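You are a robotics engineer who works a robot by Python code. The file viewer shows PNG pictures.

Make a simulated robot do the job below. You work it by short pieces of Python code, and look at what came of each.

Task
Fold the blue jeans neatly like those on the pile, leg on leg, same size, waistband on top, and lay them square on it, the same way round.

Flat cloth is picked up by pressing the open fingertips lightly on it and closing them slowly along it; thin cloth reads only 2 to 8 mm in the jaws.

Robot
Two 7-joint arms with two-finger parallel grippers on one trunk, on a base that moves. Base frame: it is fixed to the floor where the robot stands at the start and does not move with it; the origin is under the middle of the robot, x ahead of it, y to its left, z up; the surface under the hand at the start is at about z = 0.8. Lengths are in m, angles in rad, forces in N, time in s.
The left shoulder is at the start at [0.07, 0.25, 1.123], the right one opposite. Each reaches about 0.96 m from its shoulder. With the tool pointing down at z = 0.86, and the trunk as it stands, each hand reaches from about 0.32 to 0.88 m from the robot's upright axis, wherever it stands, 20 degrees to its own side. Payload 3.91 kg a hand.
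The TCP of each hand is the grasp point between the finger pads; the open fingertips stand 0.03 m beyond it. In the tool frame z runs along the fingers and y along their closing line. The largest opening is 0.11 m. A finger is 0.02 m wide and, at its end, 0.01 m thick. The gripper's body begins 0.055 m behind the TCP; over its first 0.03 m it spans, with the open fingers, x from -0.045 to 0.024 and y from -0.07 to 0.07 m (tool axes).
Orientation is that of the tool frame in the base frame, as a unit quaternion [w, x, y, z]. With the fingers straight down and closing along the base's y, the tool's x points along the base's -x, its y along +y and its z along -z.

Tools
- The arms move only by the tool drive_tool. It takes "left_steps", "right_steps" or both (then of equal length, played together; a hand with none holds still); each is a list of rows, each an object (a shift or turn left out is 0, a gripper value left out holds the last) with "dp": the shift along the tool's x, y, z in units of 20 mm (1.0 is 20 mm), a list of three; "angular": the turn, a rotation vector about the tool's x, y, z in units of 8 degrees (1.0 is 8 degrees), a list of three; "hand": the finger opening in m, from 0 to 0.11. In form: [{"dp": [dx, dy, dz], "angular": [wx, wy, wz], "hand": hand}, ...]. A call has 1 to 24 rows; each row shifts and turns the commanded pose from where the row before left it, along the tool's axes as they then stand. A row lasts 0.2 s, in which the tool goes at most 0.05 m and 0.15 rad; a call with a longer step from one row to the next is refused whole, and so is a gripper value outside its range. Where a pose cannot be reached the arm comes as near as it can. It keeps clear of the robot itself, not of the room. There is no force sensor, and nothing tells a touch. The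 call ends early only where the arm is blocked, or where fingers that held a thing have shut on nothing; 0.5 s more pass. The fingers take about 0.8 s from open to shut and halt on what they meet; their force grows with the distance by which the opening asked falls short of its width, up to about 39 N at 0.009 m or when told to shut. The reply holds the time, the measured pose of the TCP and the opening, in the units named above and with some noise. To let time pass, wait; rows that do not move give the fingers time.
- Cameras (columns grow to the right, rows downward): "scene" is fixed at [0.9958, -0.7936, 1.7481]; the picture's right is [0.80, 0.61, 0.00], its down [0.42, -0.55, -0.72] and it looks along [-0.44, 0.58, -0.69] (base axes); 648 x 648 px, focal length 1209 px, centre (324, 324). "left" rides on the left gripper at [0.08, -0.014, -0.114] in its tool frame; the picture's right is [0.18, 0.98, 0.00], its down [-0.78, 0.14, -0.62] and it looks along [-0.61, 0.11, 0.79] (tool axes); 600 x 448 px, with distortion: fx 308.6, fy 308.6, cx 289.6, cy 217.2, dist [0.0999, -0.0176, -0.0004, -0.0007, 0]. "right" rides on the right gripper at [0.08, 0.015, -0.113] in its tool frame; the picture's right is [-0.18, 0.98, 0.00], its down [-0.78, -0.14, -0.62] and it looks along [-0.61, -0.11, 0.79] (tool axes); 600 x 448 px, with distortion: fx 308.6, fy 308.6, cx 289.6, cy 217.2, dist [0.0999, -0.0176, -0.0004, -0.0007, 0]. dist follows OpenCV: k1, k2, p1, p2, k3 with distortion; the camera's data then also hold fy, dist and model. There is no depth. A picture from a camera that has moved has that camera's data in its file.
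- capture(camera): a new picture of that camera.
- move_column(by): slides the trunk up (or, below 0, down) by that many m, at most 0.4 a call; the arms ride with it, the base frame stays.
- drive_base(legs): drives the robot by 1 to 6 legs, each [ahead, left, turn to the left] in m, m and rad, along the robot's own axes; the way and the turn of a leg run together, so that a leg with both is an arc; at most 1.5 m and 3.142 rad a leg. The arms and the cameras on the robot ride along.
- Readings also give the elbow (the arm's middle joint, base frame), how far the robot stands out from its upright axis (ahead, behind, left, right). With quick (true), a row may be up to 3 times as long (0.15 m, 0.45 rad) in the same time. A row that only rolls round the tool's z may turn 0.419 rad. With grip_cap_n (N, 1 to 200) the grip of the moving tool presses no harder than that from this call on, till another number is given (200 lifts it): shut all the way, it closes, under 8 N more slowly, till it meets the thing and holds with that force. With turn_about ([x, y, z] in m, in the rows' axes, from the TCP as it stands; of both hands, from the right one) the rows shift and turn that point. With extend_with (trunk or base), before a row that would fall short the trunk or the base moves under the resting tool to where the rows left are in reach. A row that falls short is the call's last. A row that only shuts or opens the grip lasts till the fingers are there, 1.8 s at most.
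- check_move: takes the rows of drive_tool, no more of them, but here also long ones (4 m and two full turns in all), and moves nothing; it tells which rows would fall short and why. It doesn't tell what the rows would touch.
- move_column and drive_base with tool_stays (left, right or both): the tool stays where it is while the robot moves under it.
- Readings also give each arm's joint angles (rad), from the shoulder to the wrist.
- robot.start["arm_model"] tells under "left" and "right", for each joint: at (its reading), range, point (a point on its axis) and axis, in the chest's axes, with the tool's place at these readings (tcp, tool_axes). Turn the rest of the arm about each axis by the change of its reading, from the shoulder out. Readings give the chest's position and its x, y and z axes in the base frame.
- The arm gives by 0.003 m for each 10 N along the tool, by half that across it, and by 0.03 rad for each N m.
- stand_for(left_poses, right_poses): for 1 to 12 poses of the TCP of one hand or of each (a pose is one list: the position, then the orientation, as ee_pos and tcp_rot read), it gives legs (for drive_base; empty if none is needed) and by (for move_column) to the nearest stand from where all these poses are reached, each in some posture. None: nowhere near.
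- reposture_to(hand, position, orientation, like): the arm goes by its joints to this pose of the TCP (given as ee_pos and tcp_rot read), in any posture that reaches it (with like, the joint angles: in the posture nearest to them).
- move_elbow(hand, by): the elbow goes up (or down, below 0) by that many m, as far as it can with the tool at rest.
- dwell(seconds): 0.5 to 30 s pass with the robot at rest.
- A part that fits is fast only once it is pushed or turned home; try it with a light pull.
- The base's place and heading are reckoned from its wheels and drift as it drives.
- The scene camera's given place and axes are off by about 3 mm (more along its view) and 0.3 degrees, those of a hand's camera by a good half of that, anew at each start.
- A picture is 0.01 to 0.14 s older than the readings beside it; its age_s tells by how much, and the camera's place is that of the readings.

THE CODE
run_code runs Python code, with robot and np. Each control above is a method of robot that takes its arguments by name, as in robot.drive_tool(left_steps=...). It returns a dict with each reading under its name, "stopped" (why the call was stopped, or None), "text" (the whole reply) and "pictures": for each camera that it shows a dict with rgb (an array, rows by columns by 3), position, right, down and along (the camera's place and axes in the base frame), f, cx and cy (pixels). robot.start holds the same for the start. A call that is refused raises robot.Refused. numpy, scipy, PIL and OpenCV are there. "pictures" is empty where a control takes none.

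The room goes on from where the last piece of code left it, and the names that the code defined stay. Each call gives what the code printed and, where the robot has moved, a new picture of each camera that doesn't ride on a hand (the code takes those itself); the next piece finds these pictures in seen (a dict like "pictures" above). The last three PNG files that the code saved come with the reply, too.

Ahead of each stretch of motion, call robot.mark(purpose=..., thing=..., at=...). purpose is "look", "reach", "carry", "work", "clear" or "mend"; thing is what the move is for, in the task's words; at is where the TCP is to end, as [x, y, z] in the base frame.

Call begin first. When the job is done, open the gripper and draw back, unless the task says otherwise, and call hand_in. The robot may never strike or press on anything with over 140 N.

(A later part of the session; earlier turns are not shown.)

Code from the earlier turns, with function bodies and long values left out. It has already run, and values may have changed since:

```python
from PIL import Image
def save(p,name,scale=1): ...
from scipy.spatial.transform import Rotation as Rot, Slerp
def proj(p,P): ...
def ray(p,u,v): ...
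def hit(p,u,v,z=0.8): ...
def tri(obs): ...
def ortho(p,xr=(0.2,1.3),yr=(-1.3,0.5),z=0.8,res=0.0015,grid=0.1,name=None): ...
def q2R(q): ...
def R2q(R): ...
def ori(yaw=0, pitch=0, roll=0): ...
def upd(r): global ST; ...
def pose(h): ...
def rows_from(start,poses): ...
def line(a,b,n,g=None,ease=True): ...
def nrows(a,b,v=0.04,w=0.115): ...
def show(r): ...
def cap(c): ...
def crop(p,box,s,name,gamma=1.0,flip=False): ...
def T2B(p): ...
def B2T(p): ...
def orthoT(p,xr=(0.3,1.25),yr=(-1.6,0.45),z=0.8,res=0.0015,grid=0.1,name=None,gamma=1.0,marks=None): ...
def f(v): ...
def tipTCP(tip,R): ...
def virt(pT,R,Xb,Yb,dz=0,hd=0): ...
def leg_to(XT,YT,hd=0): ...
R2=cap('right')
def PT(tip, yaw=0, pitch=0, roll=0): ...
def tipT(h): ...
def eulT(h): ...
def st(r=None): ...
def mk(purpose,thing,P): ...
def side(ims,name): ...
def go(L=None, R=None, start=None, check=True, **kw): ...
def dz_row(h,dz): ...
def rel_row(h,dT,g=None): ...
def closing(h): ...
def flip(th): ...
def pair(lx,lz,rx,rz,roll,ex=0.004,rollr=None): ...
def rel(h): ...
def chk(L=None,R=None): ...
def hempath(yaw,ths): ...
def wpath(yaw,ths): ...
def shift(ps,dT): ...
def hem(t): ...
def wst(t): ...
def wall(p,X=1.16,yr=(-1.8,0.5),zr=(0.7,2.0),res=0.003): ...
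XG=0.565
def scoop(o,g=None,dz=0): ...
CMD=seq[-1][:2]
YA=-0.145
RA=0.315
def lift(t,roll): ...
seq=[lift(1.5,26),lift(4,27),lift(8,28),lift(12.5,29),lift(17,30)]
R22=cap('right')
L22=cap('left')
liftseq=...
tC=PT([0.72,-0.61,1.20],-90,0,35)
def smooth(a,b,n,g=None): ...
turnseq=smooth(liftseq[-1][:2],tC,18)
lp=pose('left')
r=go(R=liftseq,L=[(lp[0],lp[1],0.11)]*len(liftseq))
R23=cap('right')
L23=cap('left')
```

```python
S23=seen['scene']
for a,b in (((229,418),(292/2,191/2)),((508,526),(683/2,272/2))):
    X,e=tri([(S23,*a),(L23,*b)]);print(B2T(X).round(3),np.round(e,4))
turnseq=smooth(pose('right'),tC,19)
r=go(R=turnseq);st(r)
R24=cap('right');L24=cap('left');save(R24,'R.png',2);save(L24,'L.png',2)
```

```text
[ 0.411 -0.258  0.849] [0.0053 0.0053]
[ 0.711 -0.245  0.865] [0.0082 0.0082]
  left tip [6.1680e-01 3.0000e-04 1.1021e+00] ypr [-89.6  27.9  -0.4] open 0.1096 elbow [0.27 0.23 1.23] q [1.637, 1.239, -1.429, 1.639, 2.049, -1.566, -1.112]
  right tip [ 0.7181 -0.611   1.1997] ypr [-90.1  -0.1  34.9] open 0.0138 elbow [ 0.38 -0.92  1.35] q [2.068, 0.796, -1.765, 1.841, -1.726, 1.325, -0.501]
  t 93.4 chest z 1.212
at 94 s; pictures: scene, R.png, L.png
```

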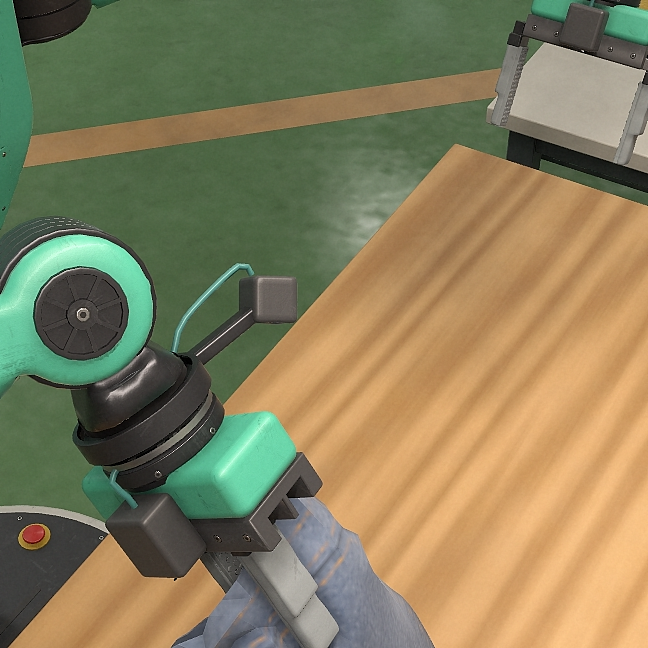

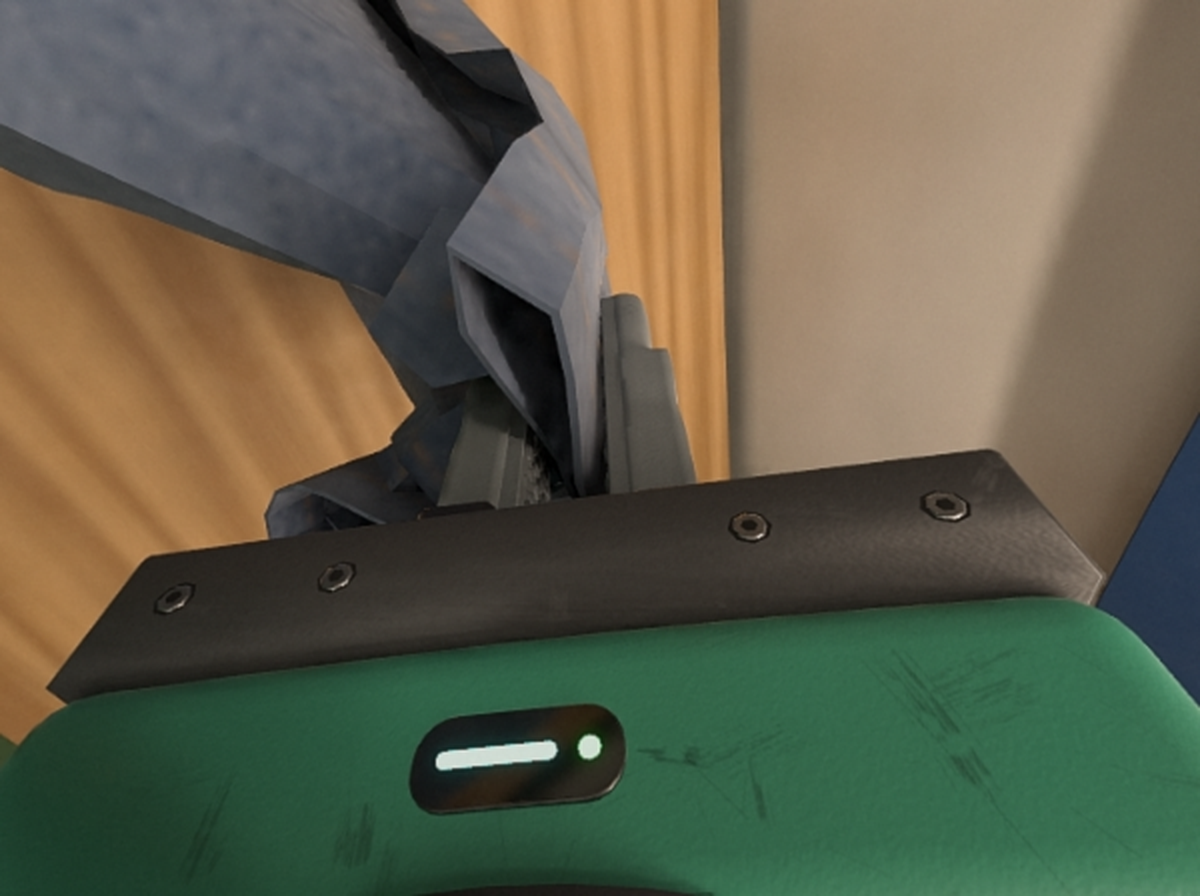

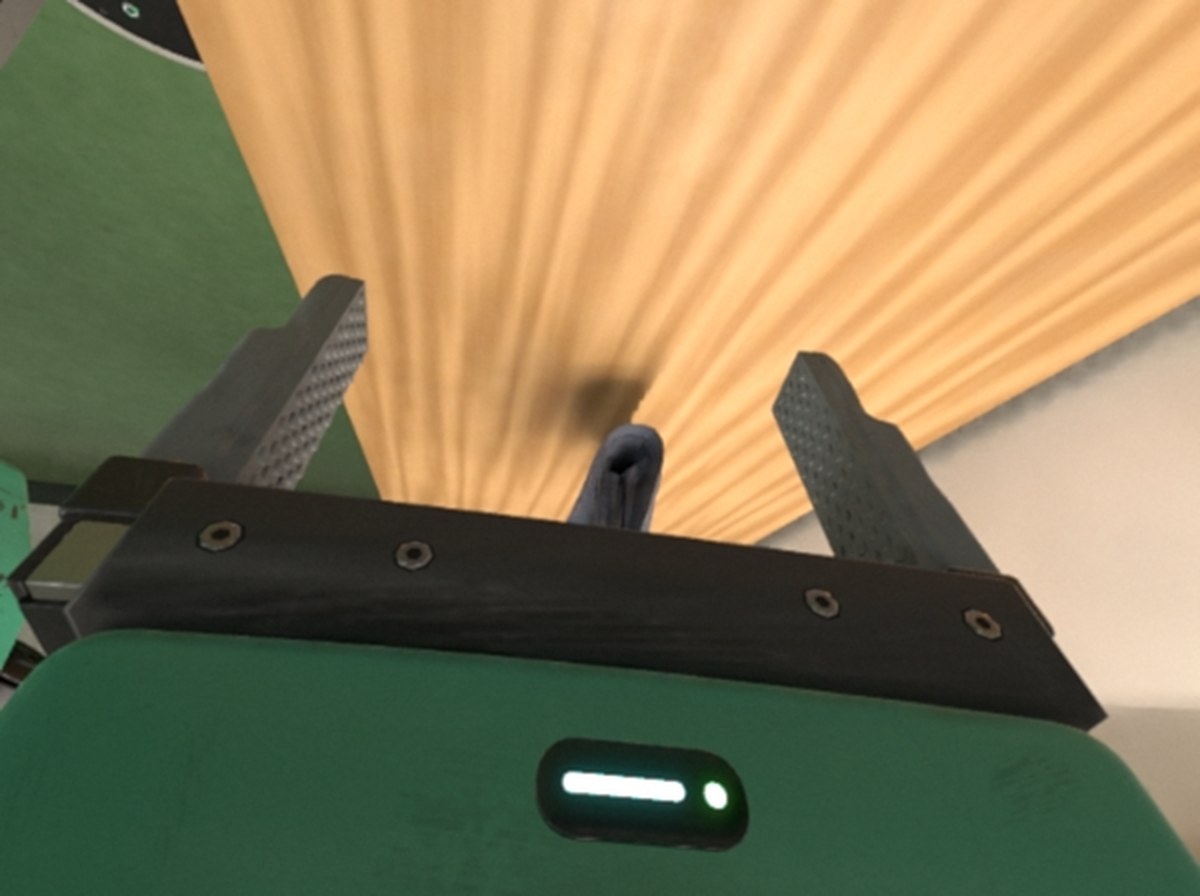

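```python
d=ray(L24,637/2,424/2);o=B2T(L24['position']);dT=B2T(d)
for Y in(-0.45,-0.46,-0.47): print((o+dT*(Y-o[1])/dT[1]).round(3))
a=Image.fromarray(((np.asarray(R23['rgb'])/255.)**0.5*255).astype(np.uint8)).crop((100,40,340,280)).resize((720,720),Image.BICUBIC)
b=Image.fromarray(((np.asarray(R24['rgb'])/255.)**0.5*255).astype(np.uint8)).crop((100,40,340,280)).resize((720,720),Image.BICUBIC)
side([a,b],'c1.png')
```

```text
[ 0.736 -0.45   0.9  ]
[ 0.738 -0.46   0.895]
[ 0.74 -0.47  0.89]
at 94 s; pictures: c1.png
```

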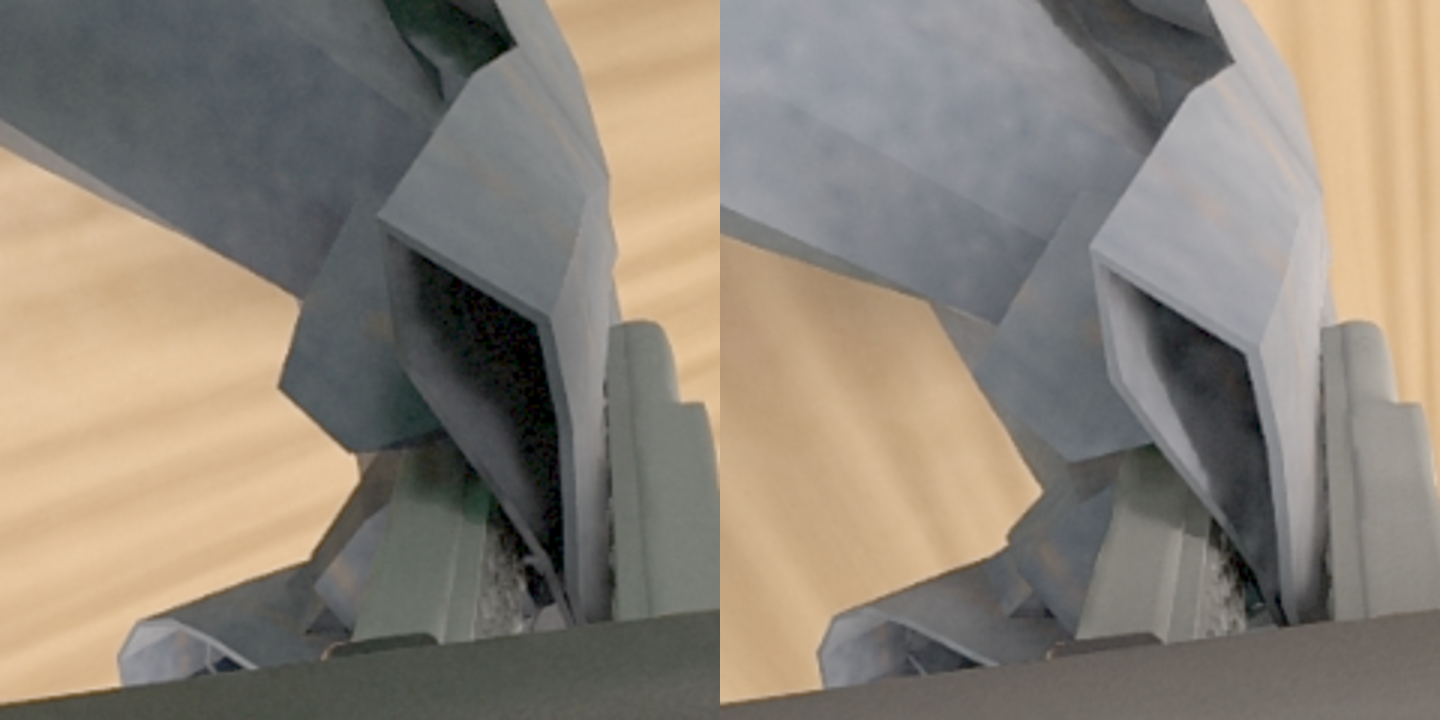

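```python
lg=leg_to(0.17,-1.06);print(lg)
r=upd(robot.drive_base(legs=[lg]));print(B2T(list(r['robot x, y, heading'][:2])+[0]),r['robot x, y, heading']);st(r)
R25=cap('right');L25=cap('left');save(R25,'R.png',2);save(L25,'L.png',2)
orthoT(L25,xr=(0.3,1.25),yr=(-1.65,-0.8),z=0.835,res=0.001,name='oL.png',grid=0.05)
```

```text
[0.12002471211941894, -0.6666086348645487, 0.0033190660056285765]
[ 0.16924962 -1.06123334  0.        ] [0.2892, -1.035, 0.108]
  left tip [ 0.7337 -0.6684  1.1022] ypr [-89.7  27.8  -0.1] open 0.1096 elbow [ 0.39 -0.44  1.22] q [1.635, 1.241, -1.428, 1.642, 2.046, -1.56, -1.112]
  right tip [ 0.8364 -1.2792  1.1992] ypr [-90.   -0.1  34.9] open 0.0138 elbow [ 0.5  -1.58  1.35] q [2.068, 0.796, -1.765, 1.84, -1.724, 1.325, -0.501]
  t 98.6 chest z 1.2122
at 99 s; pictures: scene, R.png, L.png, oL.png
```

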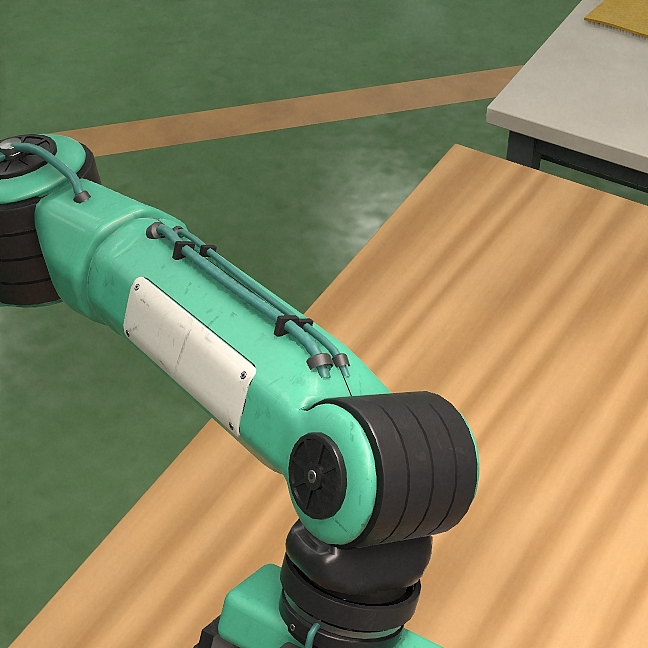

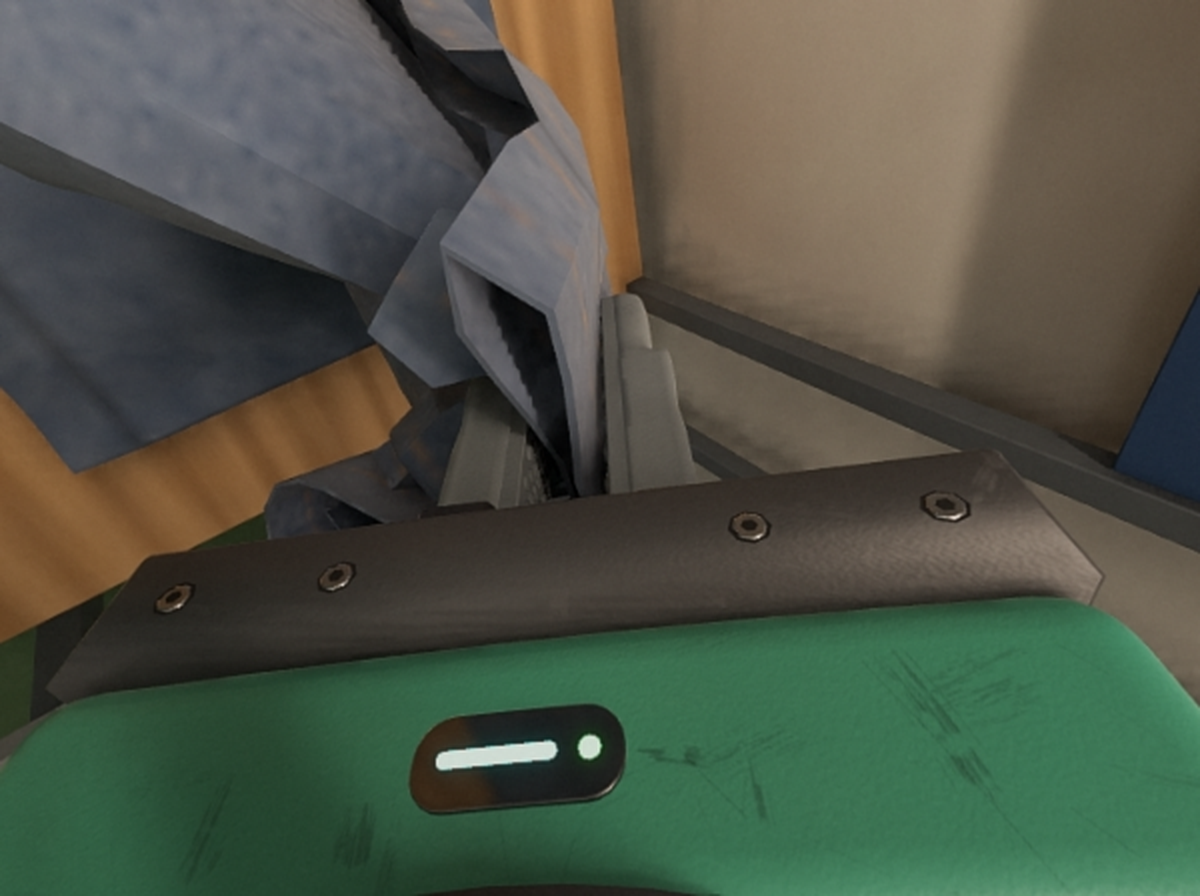

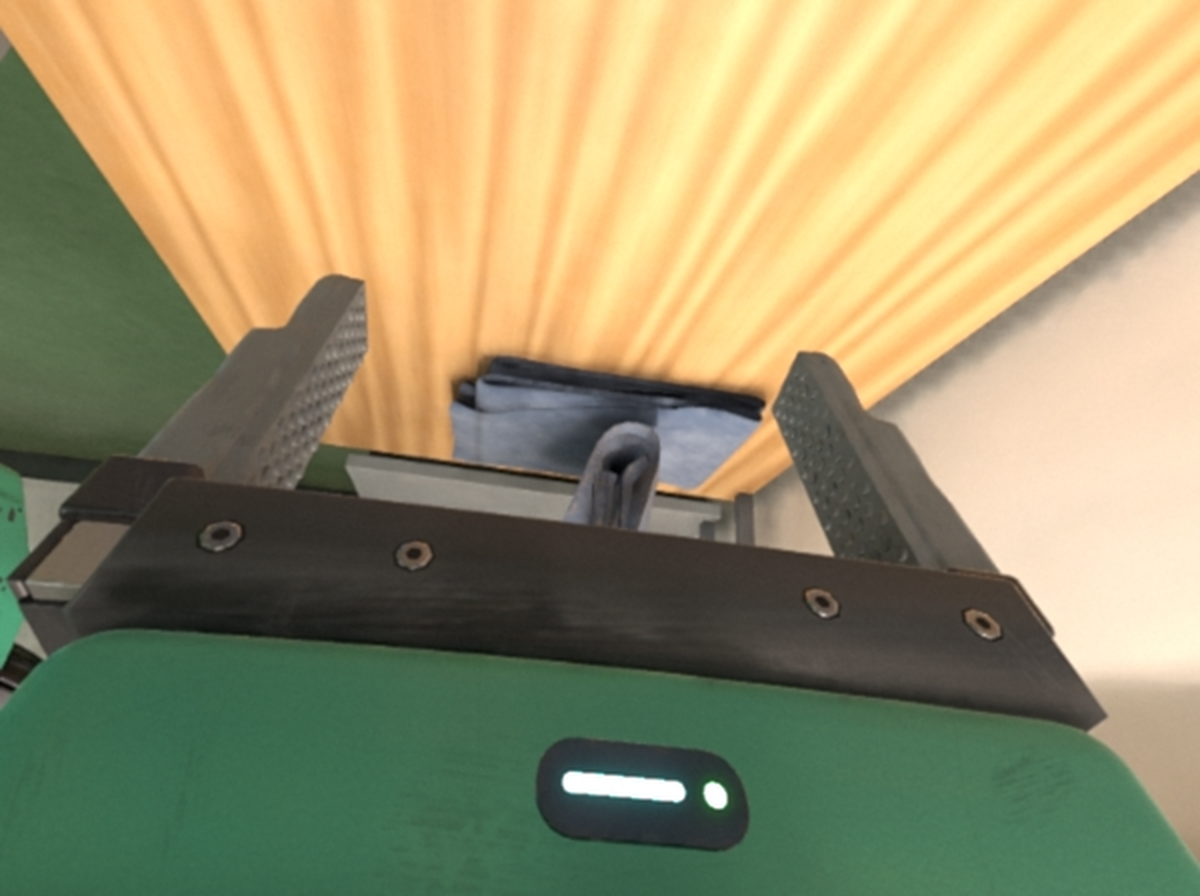

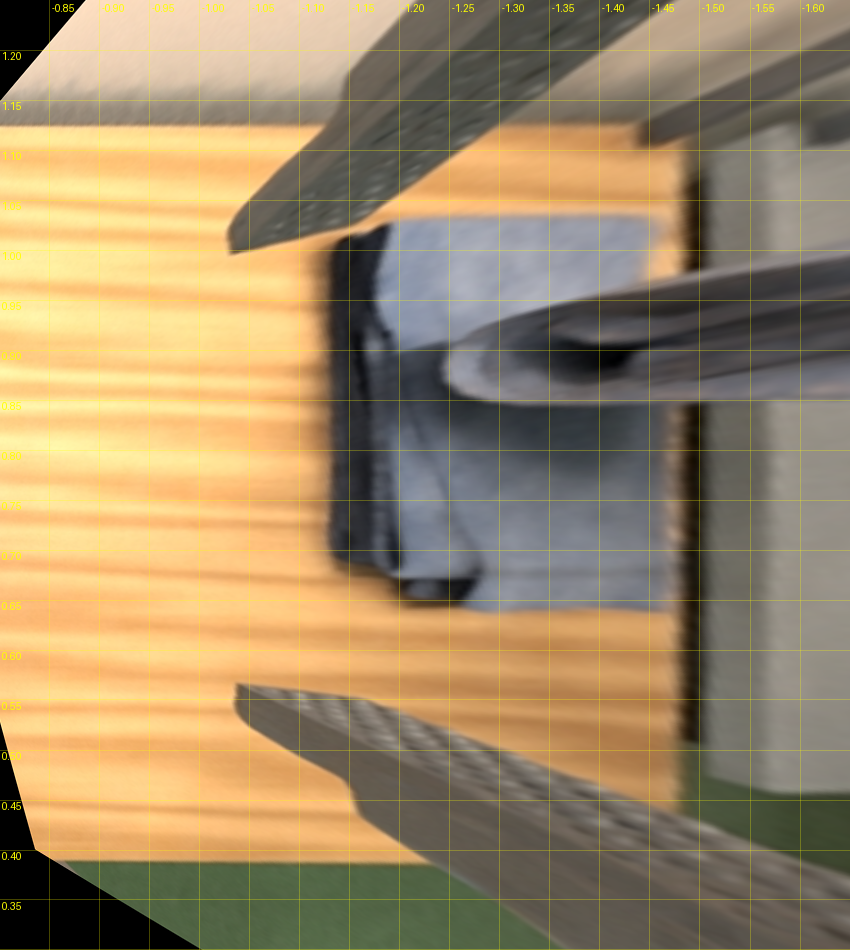

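```python
crop(L25,(210,160,400,270),7,'c1.png',0.8)
X,e=tri([(R25,76/2,473/2),(L25,454/2,457/2)]);print('waist right corner',B2T(X).round(3),np.round(e,4))
X,e=tri([(R25,76/2,473/2),(R2,60/2,123/2)]);print('same with R2',B2T(X).round(3),np.round(e,4))
for z in(0.835,0.845,0.855):
    print(z,'R25',B2T(hit(R25,38,236.5,z)).round(3),B2T(hit(R25,186,172,z)).round(3),'R2',B2T(hit(R2,30,61.5,z)).round(3),'L25 corners',B2T(hit(L25,451/2,403/2,z)).round(3),B2T(hit(L25,762/2,421/2,z)).round(3),B2T(hit(L25,697/2,490/2,z)).round(3))
print('table end',B2T(hit(R25,2,319,0.8)).round(3),B2T(hit(R25,130,257,0.8)).round(3),'earlier',B2T(hit(R2,2,76,0.8)).round(3),B2T(hit(R2,200,155,0.8)).round(3))
print('table back',B2T(hit(R25,307,2,0.8)).round(3),B2T(hit(R25,320,135,0.8)).round(3),'near edge L25',B2T(hit(L25,1,14,0.8)).round(3),B2T(hit(L25,112,173,0.8)).round(3))
print('pile foot left',B2T(hit(L25,497/2,356/2,0.8)).round(3),B2T(hit(L25,755/2,396/2,0.8)).round(3))
```

```text
waist right corner [ 0.644 -1.417  0.853] [0.0016 0.0016]
same with R2 [ 0.644 -1.421  0.84 ] [0.0046 0.0046]
0.835 R25 [ 0.638 -1.425  0.835] [ 0.848 -1.423  0.835] R2 [ 0.648 -1.424  0.835] L25 corners [ 0.642 -1.27   0.835] [ 1.031 -1.189  0.835] [ 1.041 -1.458  0.835]
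0.845 R25 [ 0.641 -1.421  0.845] [ 0.847 -1.418  0.845] R2 [ 0.648 -1.412  0.845] L25 corners [ 0.644 -1.249  0.845] [ 1.022 -1.17   0.845] [ 1.032 -1.432  0.845]
0.855 R25 [ 0.643 -1.416  0.855] [ 0.845 -1.414  0.855] R2 [ 0.649 -1.401  0.855] L25 corners [ 0.646 -1.228  0.855] [ 1.013 -1.152  0.855] [ 1.023 -1.406  0.855]
table end [ 0.527 -1.54   0.8  ] [ 0.707 -1.543  0.8  ] earlier [ 0.615 -1.532  0.8  ] [ 1.012 -1.535  0.8  ]
table back [ 1.157 -1.252  0.8  ] [ 1.152 -1.486  0.8  ] near edge L25 [ 0.359 -0.885  0.8  ] [ 0.358 -1.278  0.8  ]
pile foot left [ 0.693 -1.193  0.8  ] [ 1.023 -1.19   0.8  ]
at 99 s; pictures: c1.png
```

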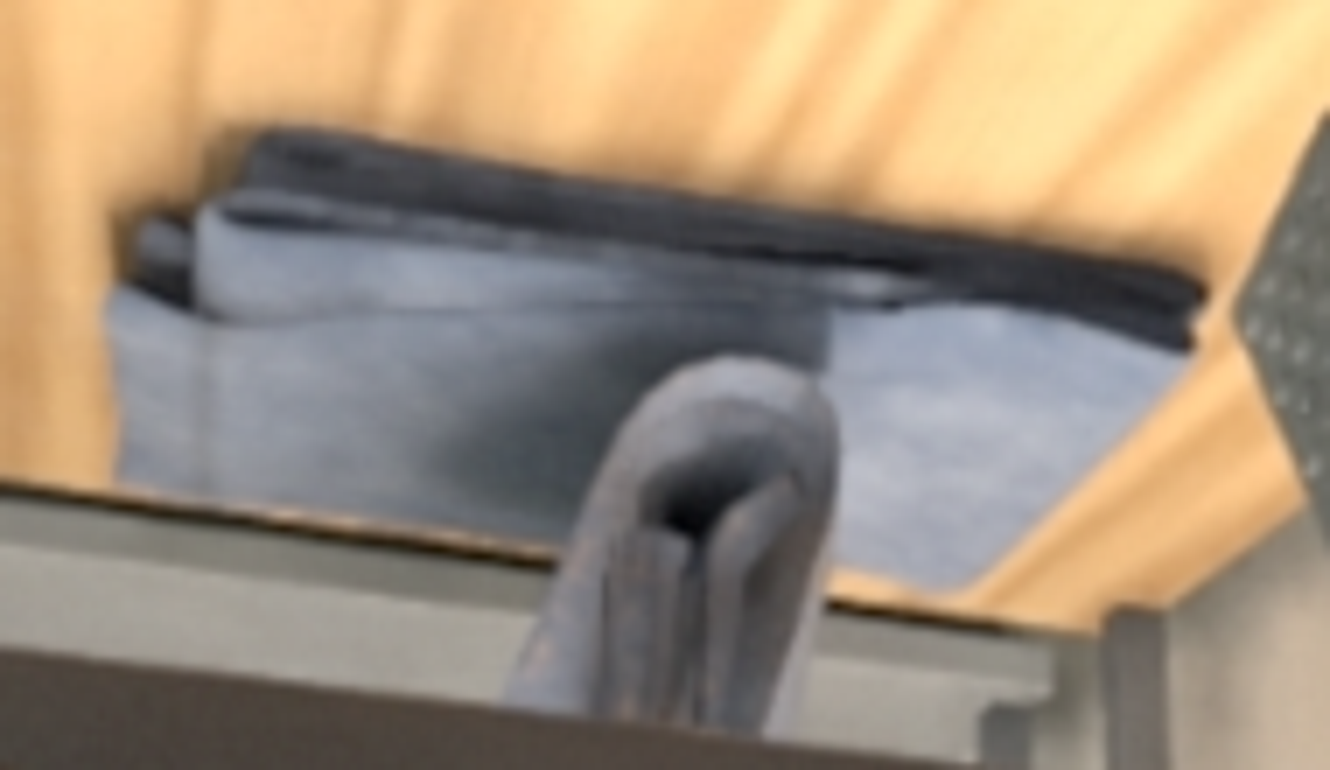

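```python
YP=-1.289
seq=smooth(pose('right'),PT([1.010,YP,1.19],-90,0,37),11)+[PT([1.012,YP,1.18],-90,0,37)+(None,),PT([1.012,YP,1.168],-90,0,37)+(None,)]
mk('carry','folded blue jeans',PT([0.706,YP,0.866],-90,0,28))
r=go(R=seq);st(r)
R26=cap('right');L26=cap('left');save(R26,'R.png',2);crop(L26,(210,140,430,280),6,'c1.png',0.8)
```

```text
left tip [ 0.7338 -0.6676  1.1021] ypr [-89.7  27.8  -0.1] open 0.1096 elbow [ 0.39 -0.44  1.23] q [1.637, 1.243, -1.428, 1.646, 2.046, -1.56, -1.112]
  right tip [ 1.0121 -1.2879  1.1677] ypr [-90.2   0.1  36.8] open 0.0138 elbow [ 0.57 -1.5   1.32] q [1.892, 0.543, -1.772, 1.236, -1.733, 1.134, -0.815]
  t 102.3 chest z 1.2122
at 103 s; pictures: scene, R.png, c1.png
```

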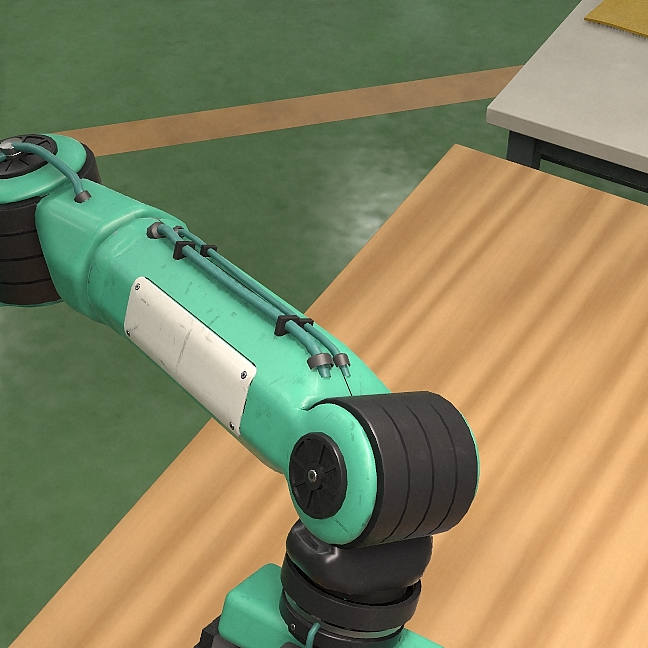

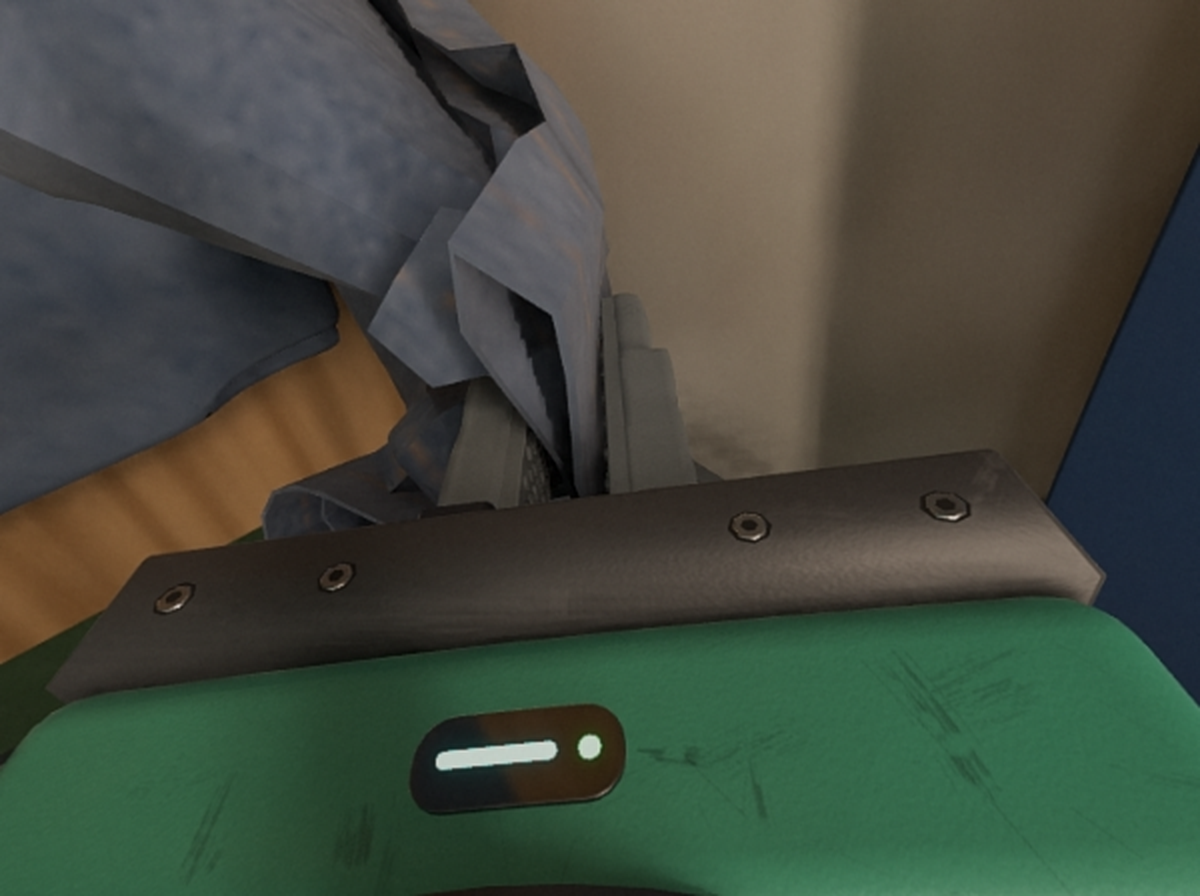

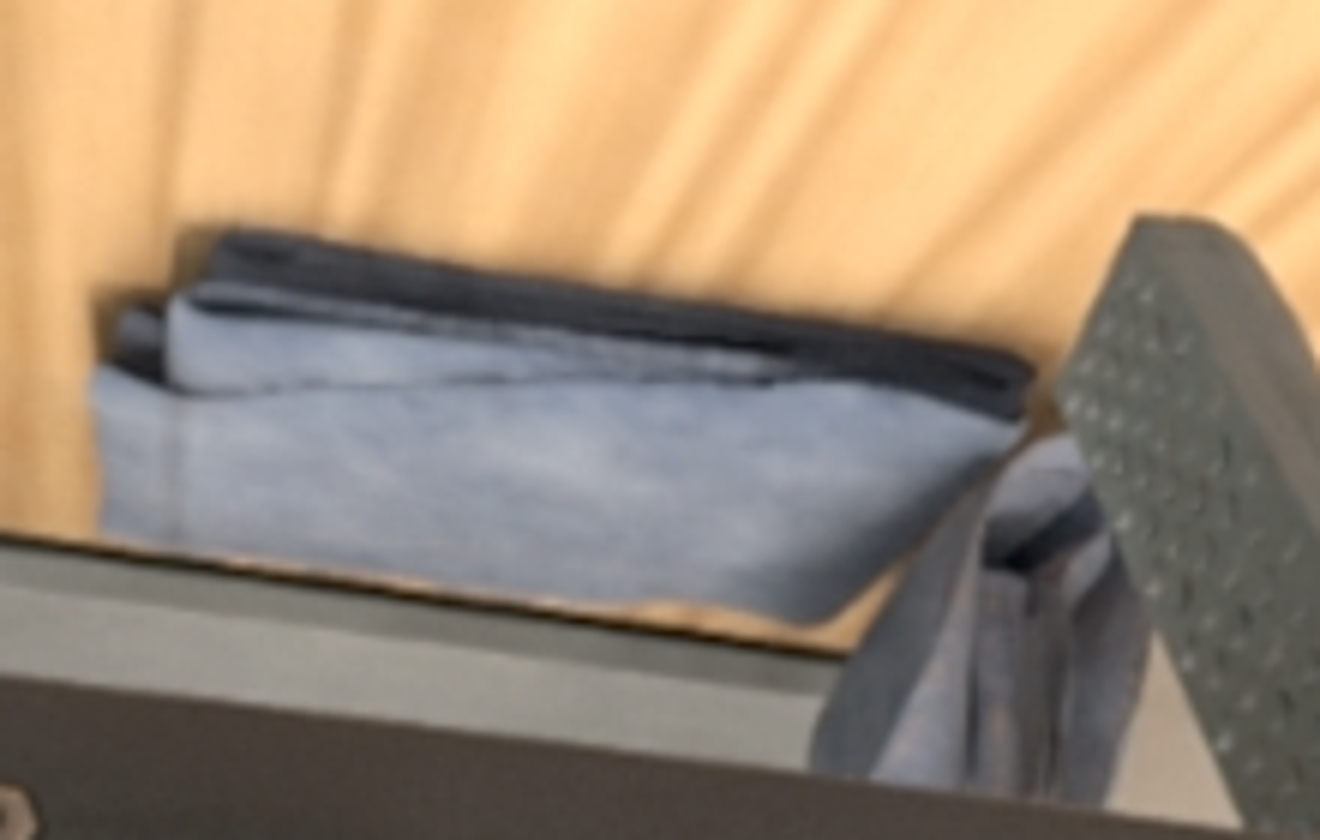

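```python
seq=[PT([x,YP,z],-90,0,ro)+(None,) for x,z,ro in [(1.006,1.160,37),(0.996,1.152,37),(0.980,1.145,37),(0.957,1.137,37),(0.930,1.127,37),(0.902,1.114,37),(0.874,1.098,37),(0.847,1.079,37),(0.821,1.058,37),(0.797,1.035,37),(0.775,1.010,37),(0.756,0.985,37),(0.742,0.963,37),(0.734,0.948,37)]]
r=go(R=seq);st(r)
R27=cap('right');L27=cap('left');save(R27,'R.png',2);crop(L27,(190,140,410,280),6,'c1.png',0.8)
```

```text
left tip [ 0.7336 -0.6677  1.1023] ypr [-89.6  27.8   0. ] open 0.1096 elbow [ 0.39 -0.44  1.22] q [1.637, 1.239, -1.428, 1.642, 2.046, -1.562, -1.112]
  right tip [ 0.7344 -1.2899  0.9477] ypr [-90.2  -0.1  37.4] open 0.0136 elbow [ 0.48 -1.63  1.23] q [1.684, 0.949, -1.977, 2.244, -2.407, 1.18, -0.03]
  t 107.0 chest z 1.2114
at 107 s; pictures: scene, R.png, c1.png
```

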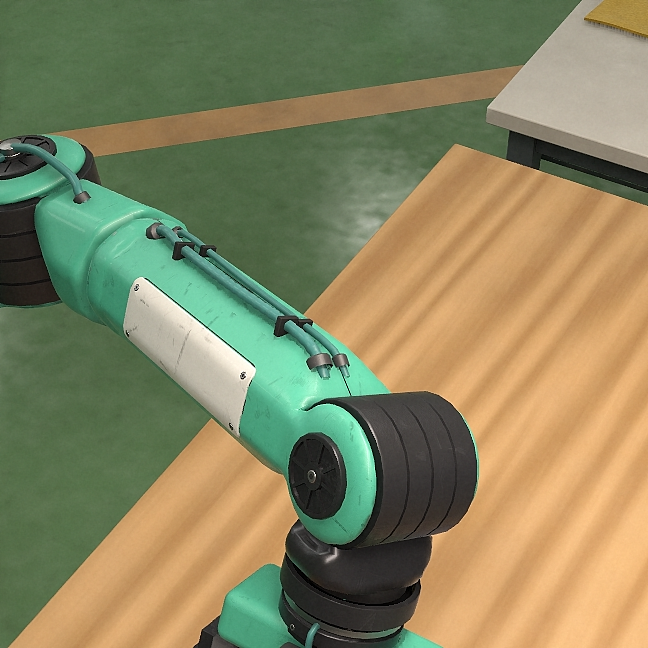

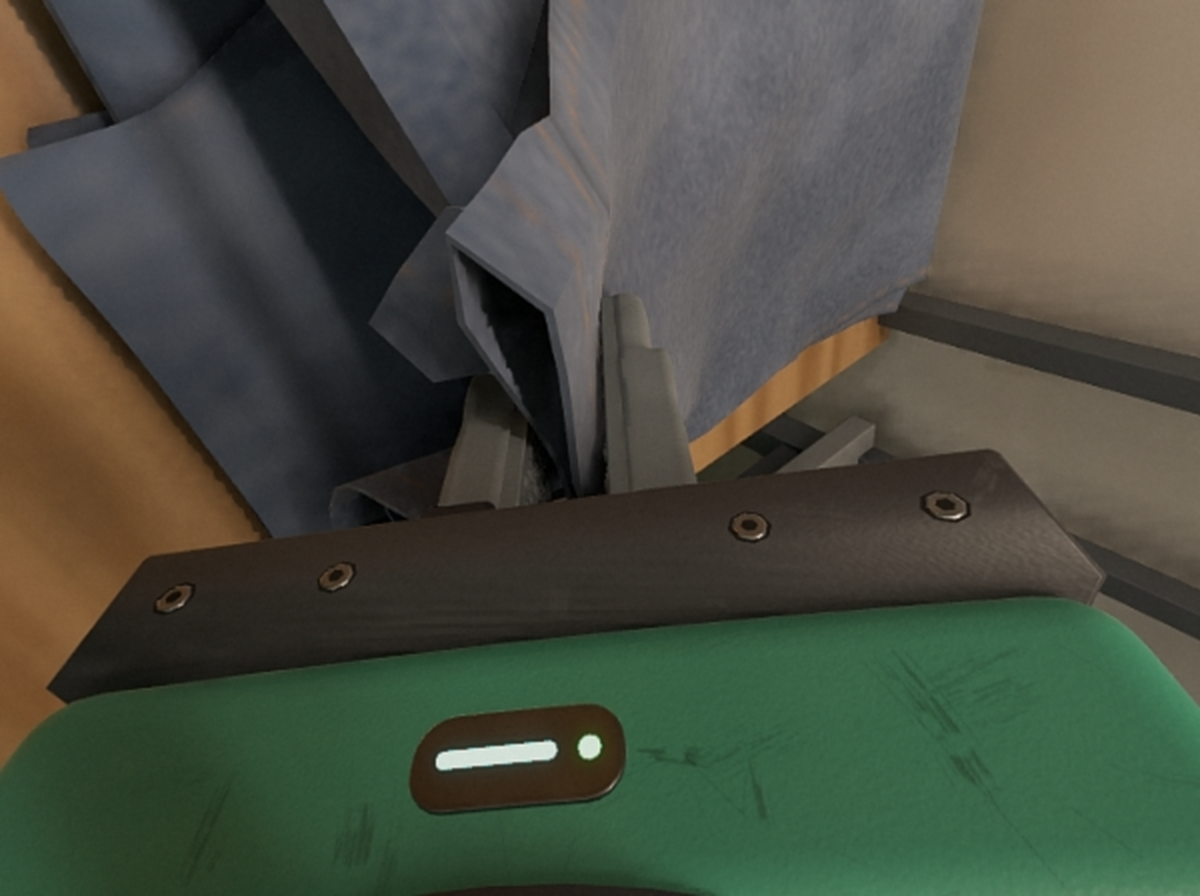

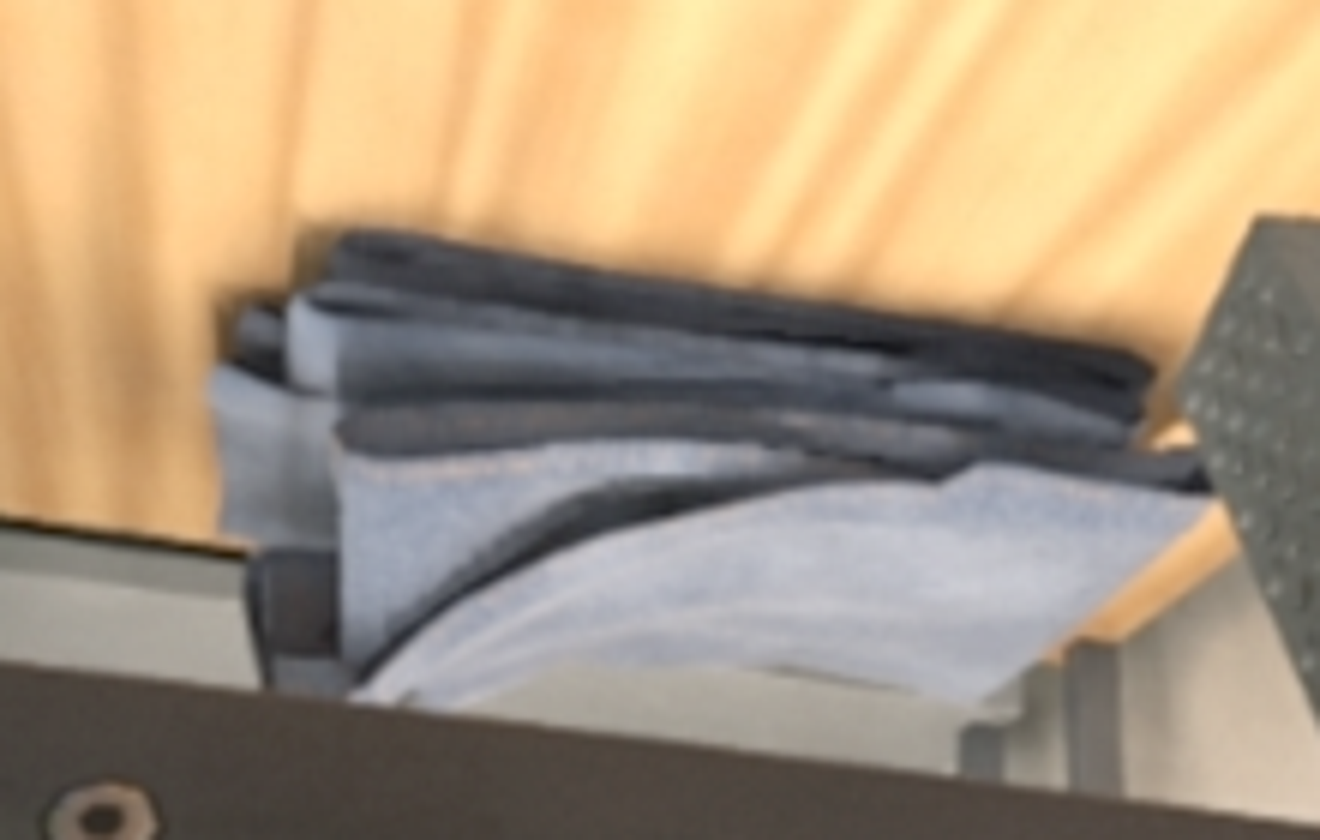

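```python
def c2px(box,s,x,y): return box[0]+x/s-0.5+0.5/s,box[1]+y/s-0.5+0.5/s
bx=(190,140,410,280)
X,e=tri([(L27,*c2px(bx,6,985,697)),(R27,929/2,277/2)]);print('far right corner',B2T(X).round(3),np.round(e,4))
X,e=tri([(L27,*c2px(bx,6,212,368)),(R27,-5/2,160/2)]);print('pile waist left',B2T(X).round(3),np.round(e,4))
for z in (0.865,0.875,0.885):
    print(z,'L: far left',B2T(hit(L27,*c2px(bx,6,1215,495),z)).round(3),'hip',B2T(hit(L27,*c2px(bx,6,975,462),z)).round(3),'R far edge',B2T(hit(R27,491,2,z)).round(3),B2T(hit(R27,465,138,z)).round(3),'right edge',B2T(hit(R27,402,175,z)).round(3))
for z in (0.84,0.85): print(z,'pile waist edge R',B2T(hit(R27,2,95,z)).round(3),B2T(hit(R27,135,268,z)).round(3))
```

```text
far right corner [ 1.045 -1.422  0.881] [0.0015 0.0015]
pile waist left [ 0.644 -1.231  0.852] [0.0003 0.0003]
0.865 L: far left [ 1.055 -1.184  0.865] hip [ 0.955 -1.186  0.865] R far edge [ 1.07  -1.283  0.865] [ 1.074 -1.437  0.865] right edge [ 0.943 -1.429  0.865]
0.875 L: far left [ 1.045 -1.164  0.875] hip [ 0.948 -1.166  0.875] R far edge [ 1.05  -1.28   0.875] [ 1.054 -1.426  0.875] right edge [ 0.929 -1.418  0.875]
0.885 L: far left [ 1.035 -1.144  0.885] hip [ 0.94  -1.146  0.885] R far edge [ 1.03  -1.276  0.885] [ 1.034 -1.415  0.885] right edge [ 0.915 -1.408  0.885]
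0.84 pile waist edge R [ 0.64  -1.239  0.84 ] [ 0.641 -1.372  0.84 ]
0.85 pile waist edge R [ 0.641 -1.237  0.85 ] [ 0.642 -1.365  0.85 ]
at 107 s; pictures: none, as the robot has not moved
```

```python
seq=[PT([x,y,z],-90,0,ro)+(None,) for x,y,z,ro in [(0.725,-1.289,0.938,37),(0.715,-1.288,0.922,36),(0.708,-1.287,0.904,35),(0.704,-1.287,0.888,34),(0.702,-1.287,0.878,33),(0.702,-1.287,0.873,33)]]
r=go(R=seq);st(r)
R28=cap('right');L28=cap('left');save(R28,'R.png',2);crop(L28,(190,140,410,280),6,'c1.png',0.8)
```

```text
left tip [ 0.733  -0.6677  1.1023] ypr [-89.6  27.8   0. ] open 0.1096 elbow [ 0.39 -0.44  1.22] q [1.637, 1.239, -1.428, 1.641, 2.046, -1.562, -1.112]
  right tip [ 0.702  -1.2875  0.8759] ypr [-89.7  -0.1  33.3] open 0.0138 elbow [ 0.49 -1.62  1.2 ] q [1.574, 0.923, -2.058, 2.238, -2.519, 1.145, 0.047]
  t 109.0 chest z 1.2113
at 109 s; pictures: scene, R.png, c1.png
```

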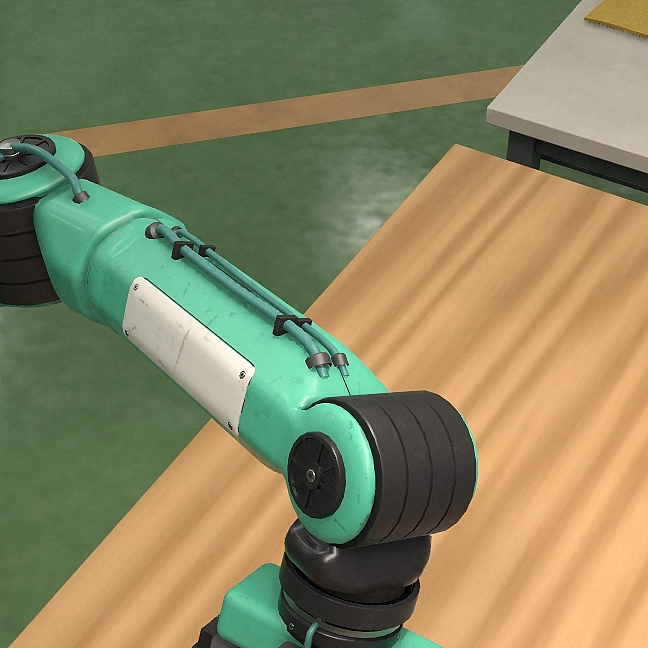

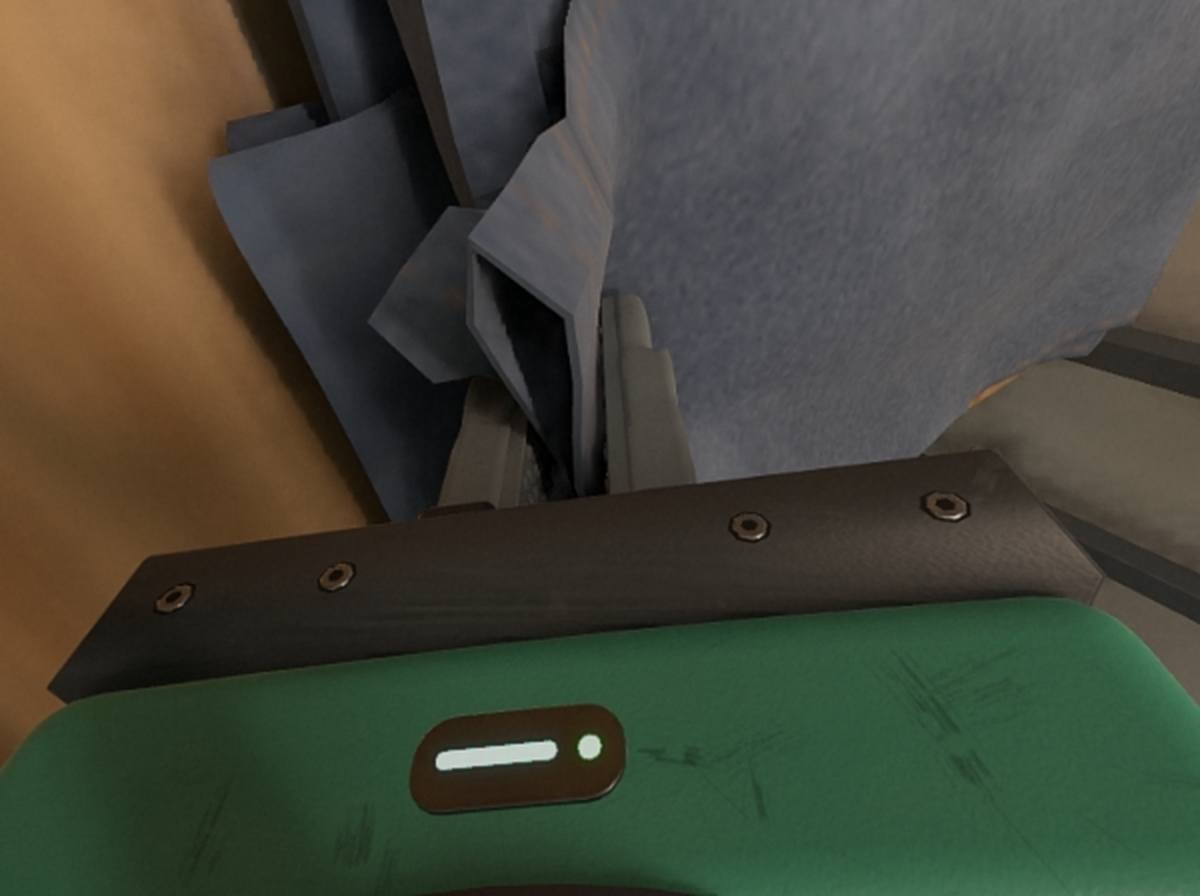

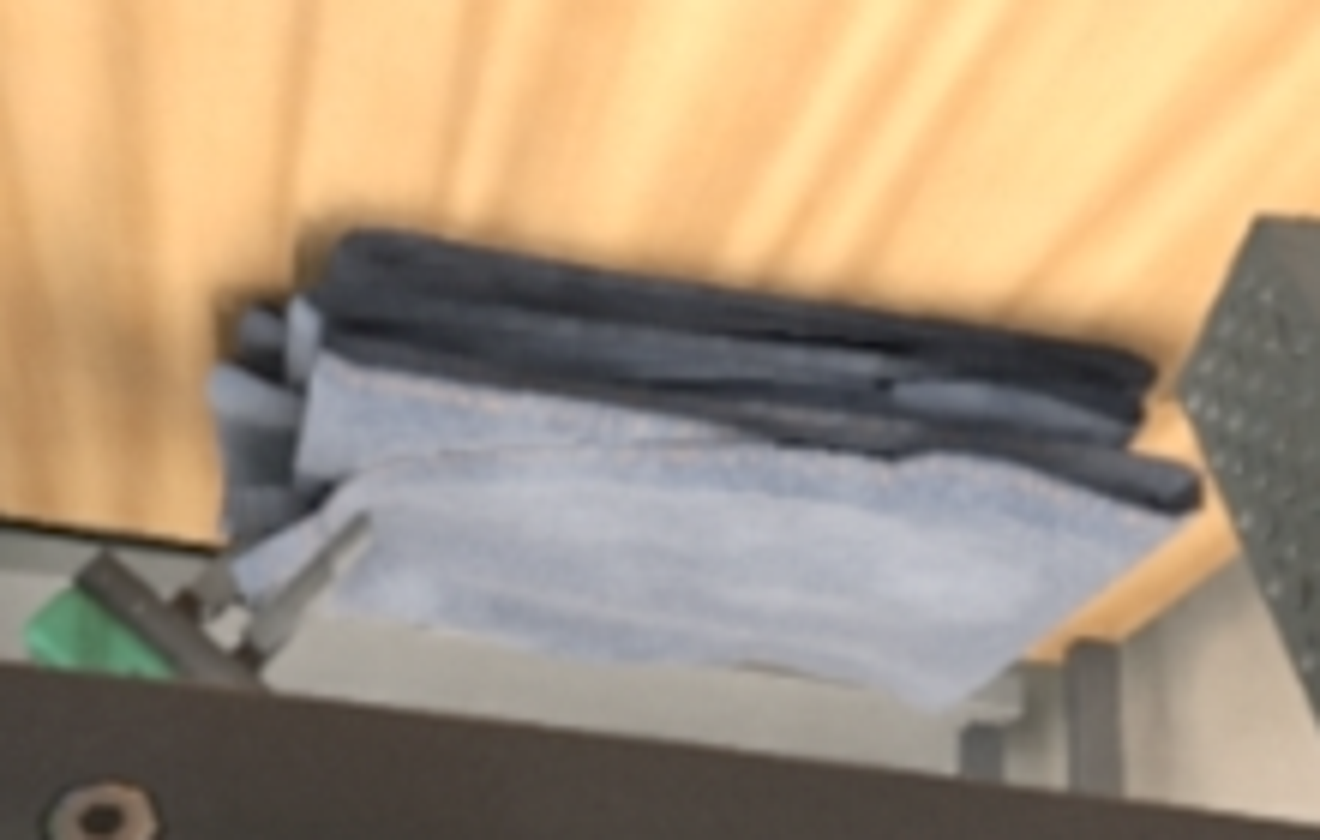

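```python
X,e=tri([(L28,*c2px(bx,6,935,712)),(R28,1135/2,322/2)]);print('far right top corner',B2T(X).round(3),np.round(e,4))
def atY(p,u,v,Y):
    o=B2T(p['position']);d=B2T(ray(p,u,v));return (o+d*(Y-o[1])/d[1]).round(3)
print('packet apex',atY(L28,*c2px(bx,6,1203,487),-1.15),'pile apex top/bottom',atY(L28,*c2px(bx,6,1146,412),-1.155),atY(L28,*c2px(bx,6,1157,375),-1.155))
print('packet knee',atY(L28,*c2px(bx,6,320,340),-1.16),'pile knee',atY(L28,*c2px(bx,6,287,305),-1.165))
for z in(0.865,0.875): print(z,B2T(hit(R28,392/2,2,z)).round(3),B2T(hit(R28,455/2,200/2,z)).round(3))
print('pile knee R',B2T(hit(R28,290/2,2,0.845)).round(3))
```

```text
far right top corner [ 1.017 -1.42   0.892] [0.003 0.003]
packet apex [ 1.033 -1.15   0.879] pile apex top/bottom [ 1.014 -1.155  0.848] [ 1.019 -1.155  0.83 ]
packet knee [ 0.688 -1.16   0.869] pile knee [ 0.674 -1.165  0.853]
0.865 [ 0.683 -1.213  0.865] [ 0.684 -1.248  0.865]
0.875 [ 0.68  -1.213  0.875] [ 0.68  -1.245  0.875]
pile knee R [ 0.67  -1.211  0.845]
at 109 s; pictures: none, as the robot has not moved
```

```python
cur=PT([0.702,-1.287,0.873],-90,0,33)
seq=[PT([x,-1.287,z],-90,0,ro)+(g,) for x,z,ro,g in [(0.698,0.879,33,None),(0.692,0.879,32,None),(0.691,0.880,30,None),(0.688,0.882,26,0.03),(0.678,0.884,21,0.045),(0.662,0.885,16,0.045),(0.644,0.885,12,0.045),(0.626,0.885,9,0.045),(0.608,0.887,7,0.045),(0.598,0.905,6,0.045),(0.596,0.935,6,0.06)]]
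endR=PT([0.66,-1.16,1.15],-90,0,18)
seq+=line(seq[-1][:2],endR,8,0.11)
mk('clear','folded blue jeans',endR)
r=go(R=seq,start={'right':cur})
if r:
    st(r)
    R29=cap('right');L29=cap('left');save(R29,'R.png',2);crop(L29,(190,140,410,280),6,'c1.png',0.8)
    orthoT(R29,xr=(0.55,1.15),yr=(-1.55,-1.05),z=0.885,res=0.0007,name='oR.png',grid=0.05,gamma=0.7,marks=[(0.642,-1.418),(0.644,-1.231),(1.02,-1.153),(1.02,-1.41),(0.671,-1.16)])
```

```text
left tip [ 0.7333 -0.6672  1.1023] ypr [-89.6  27.8   0. ] open 0.1096 elbow [ 0.39 -0.44  1.23] q [1.635, 1.239, -1.429, 1.641, 2.046, -1.56, -1.112]
  right tip [ 0.6606 -1.1604  1.1498] ypr [-89.8  -0.   17.9] open 0.1097 elbow [ 0.53 -1.53  1.38] q [2.087, 0.618, -1.698, 2.128, -1.436, 1.475, -0.086]
  t 114.1 chest z 1.2119
at 114 s; pictures: scene, R.png, c1.png, oR.png
```

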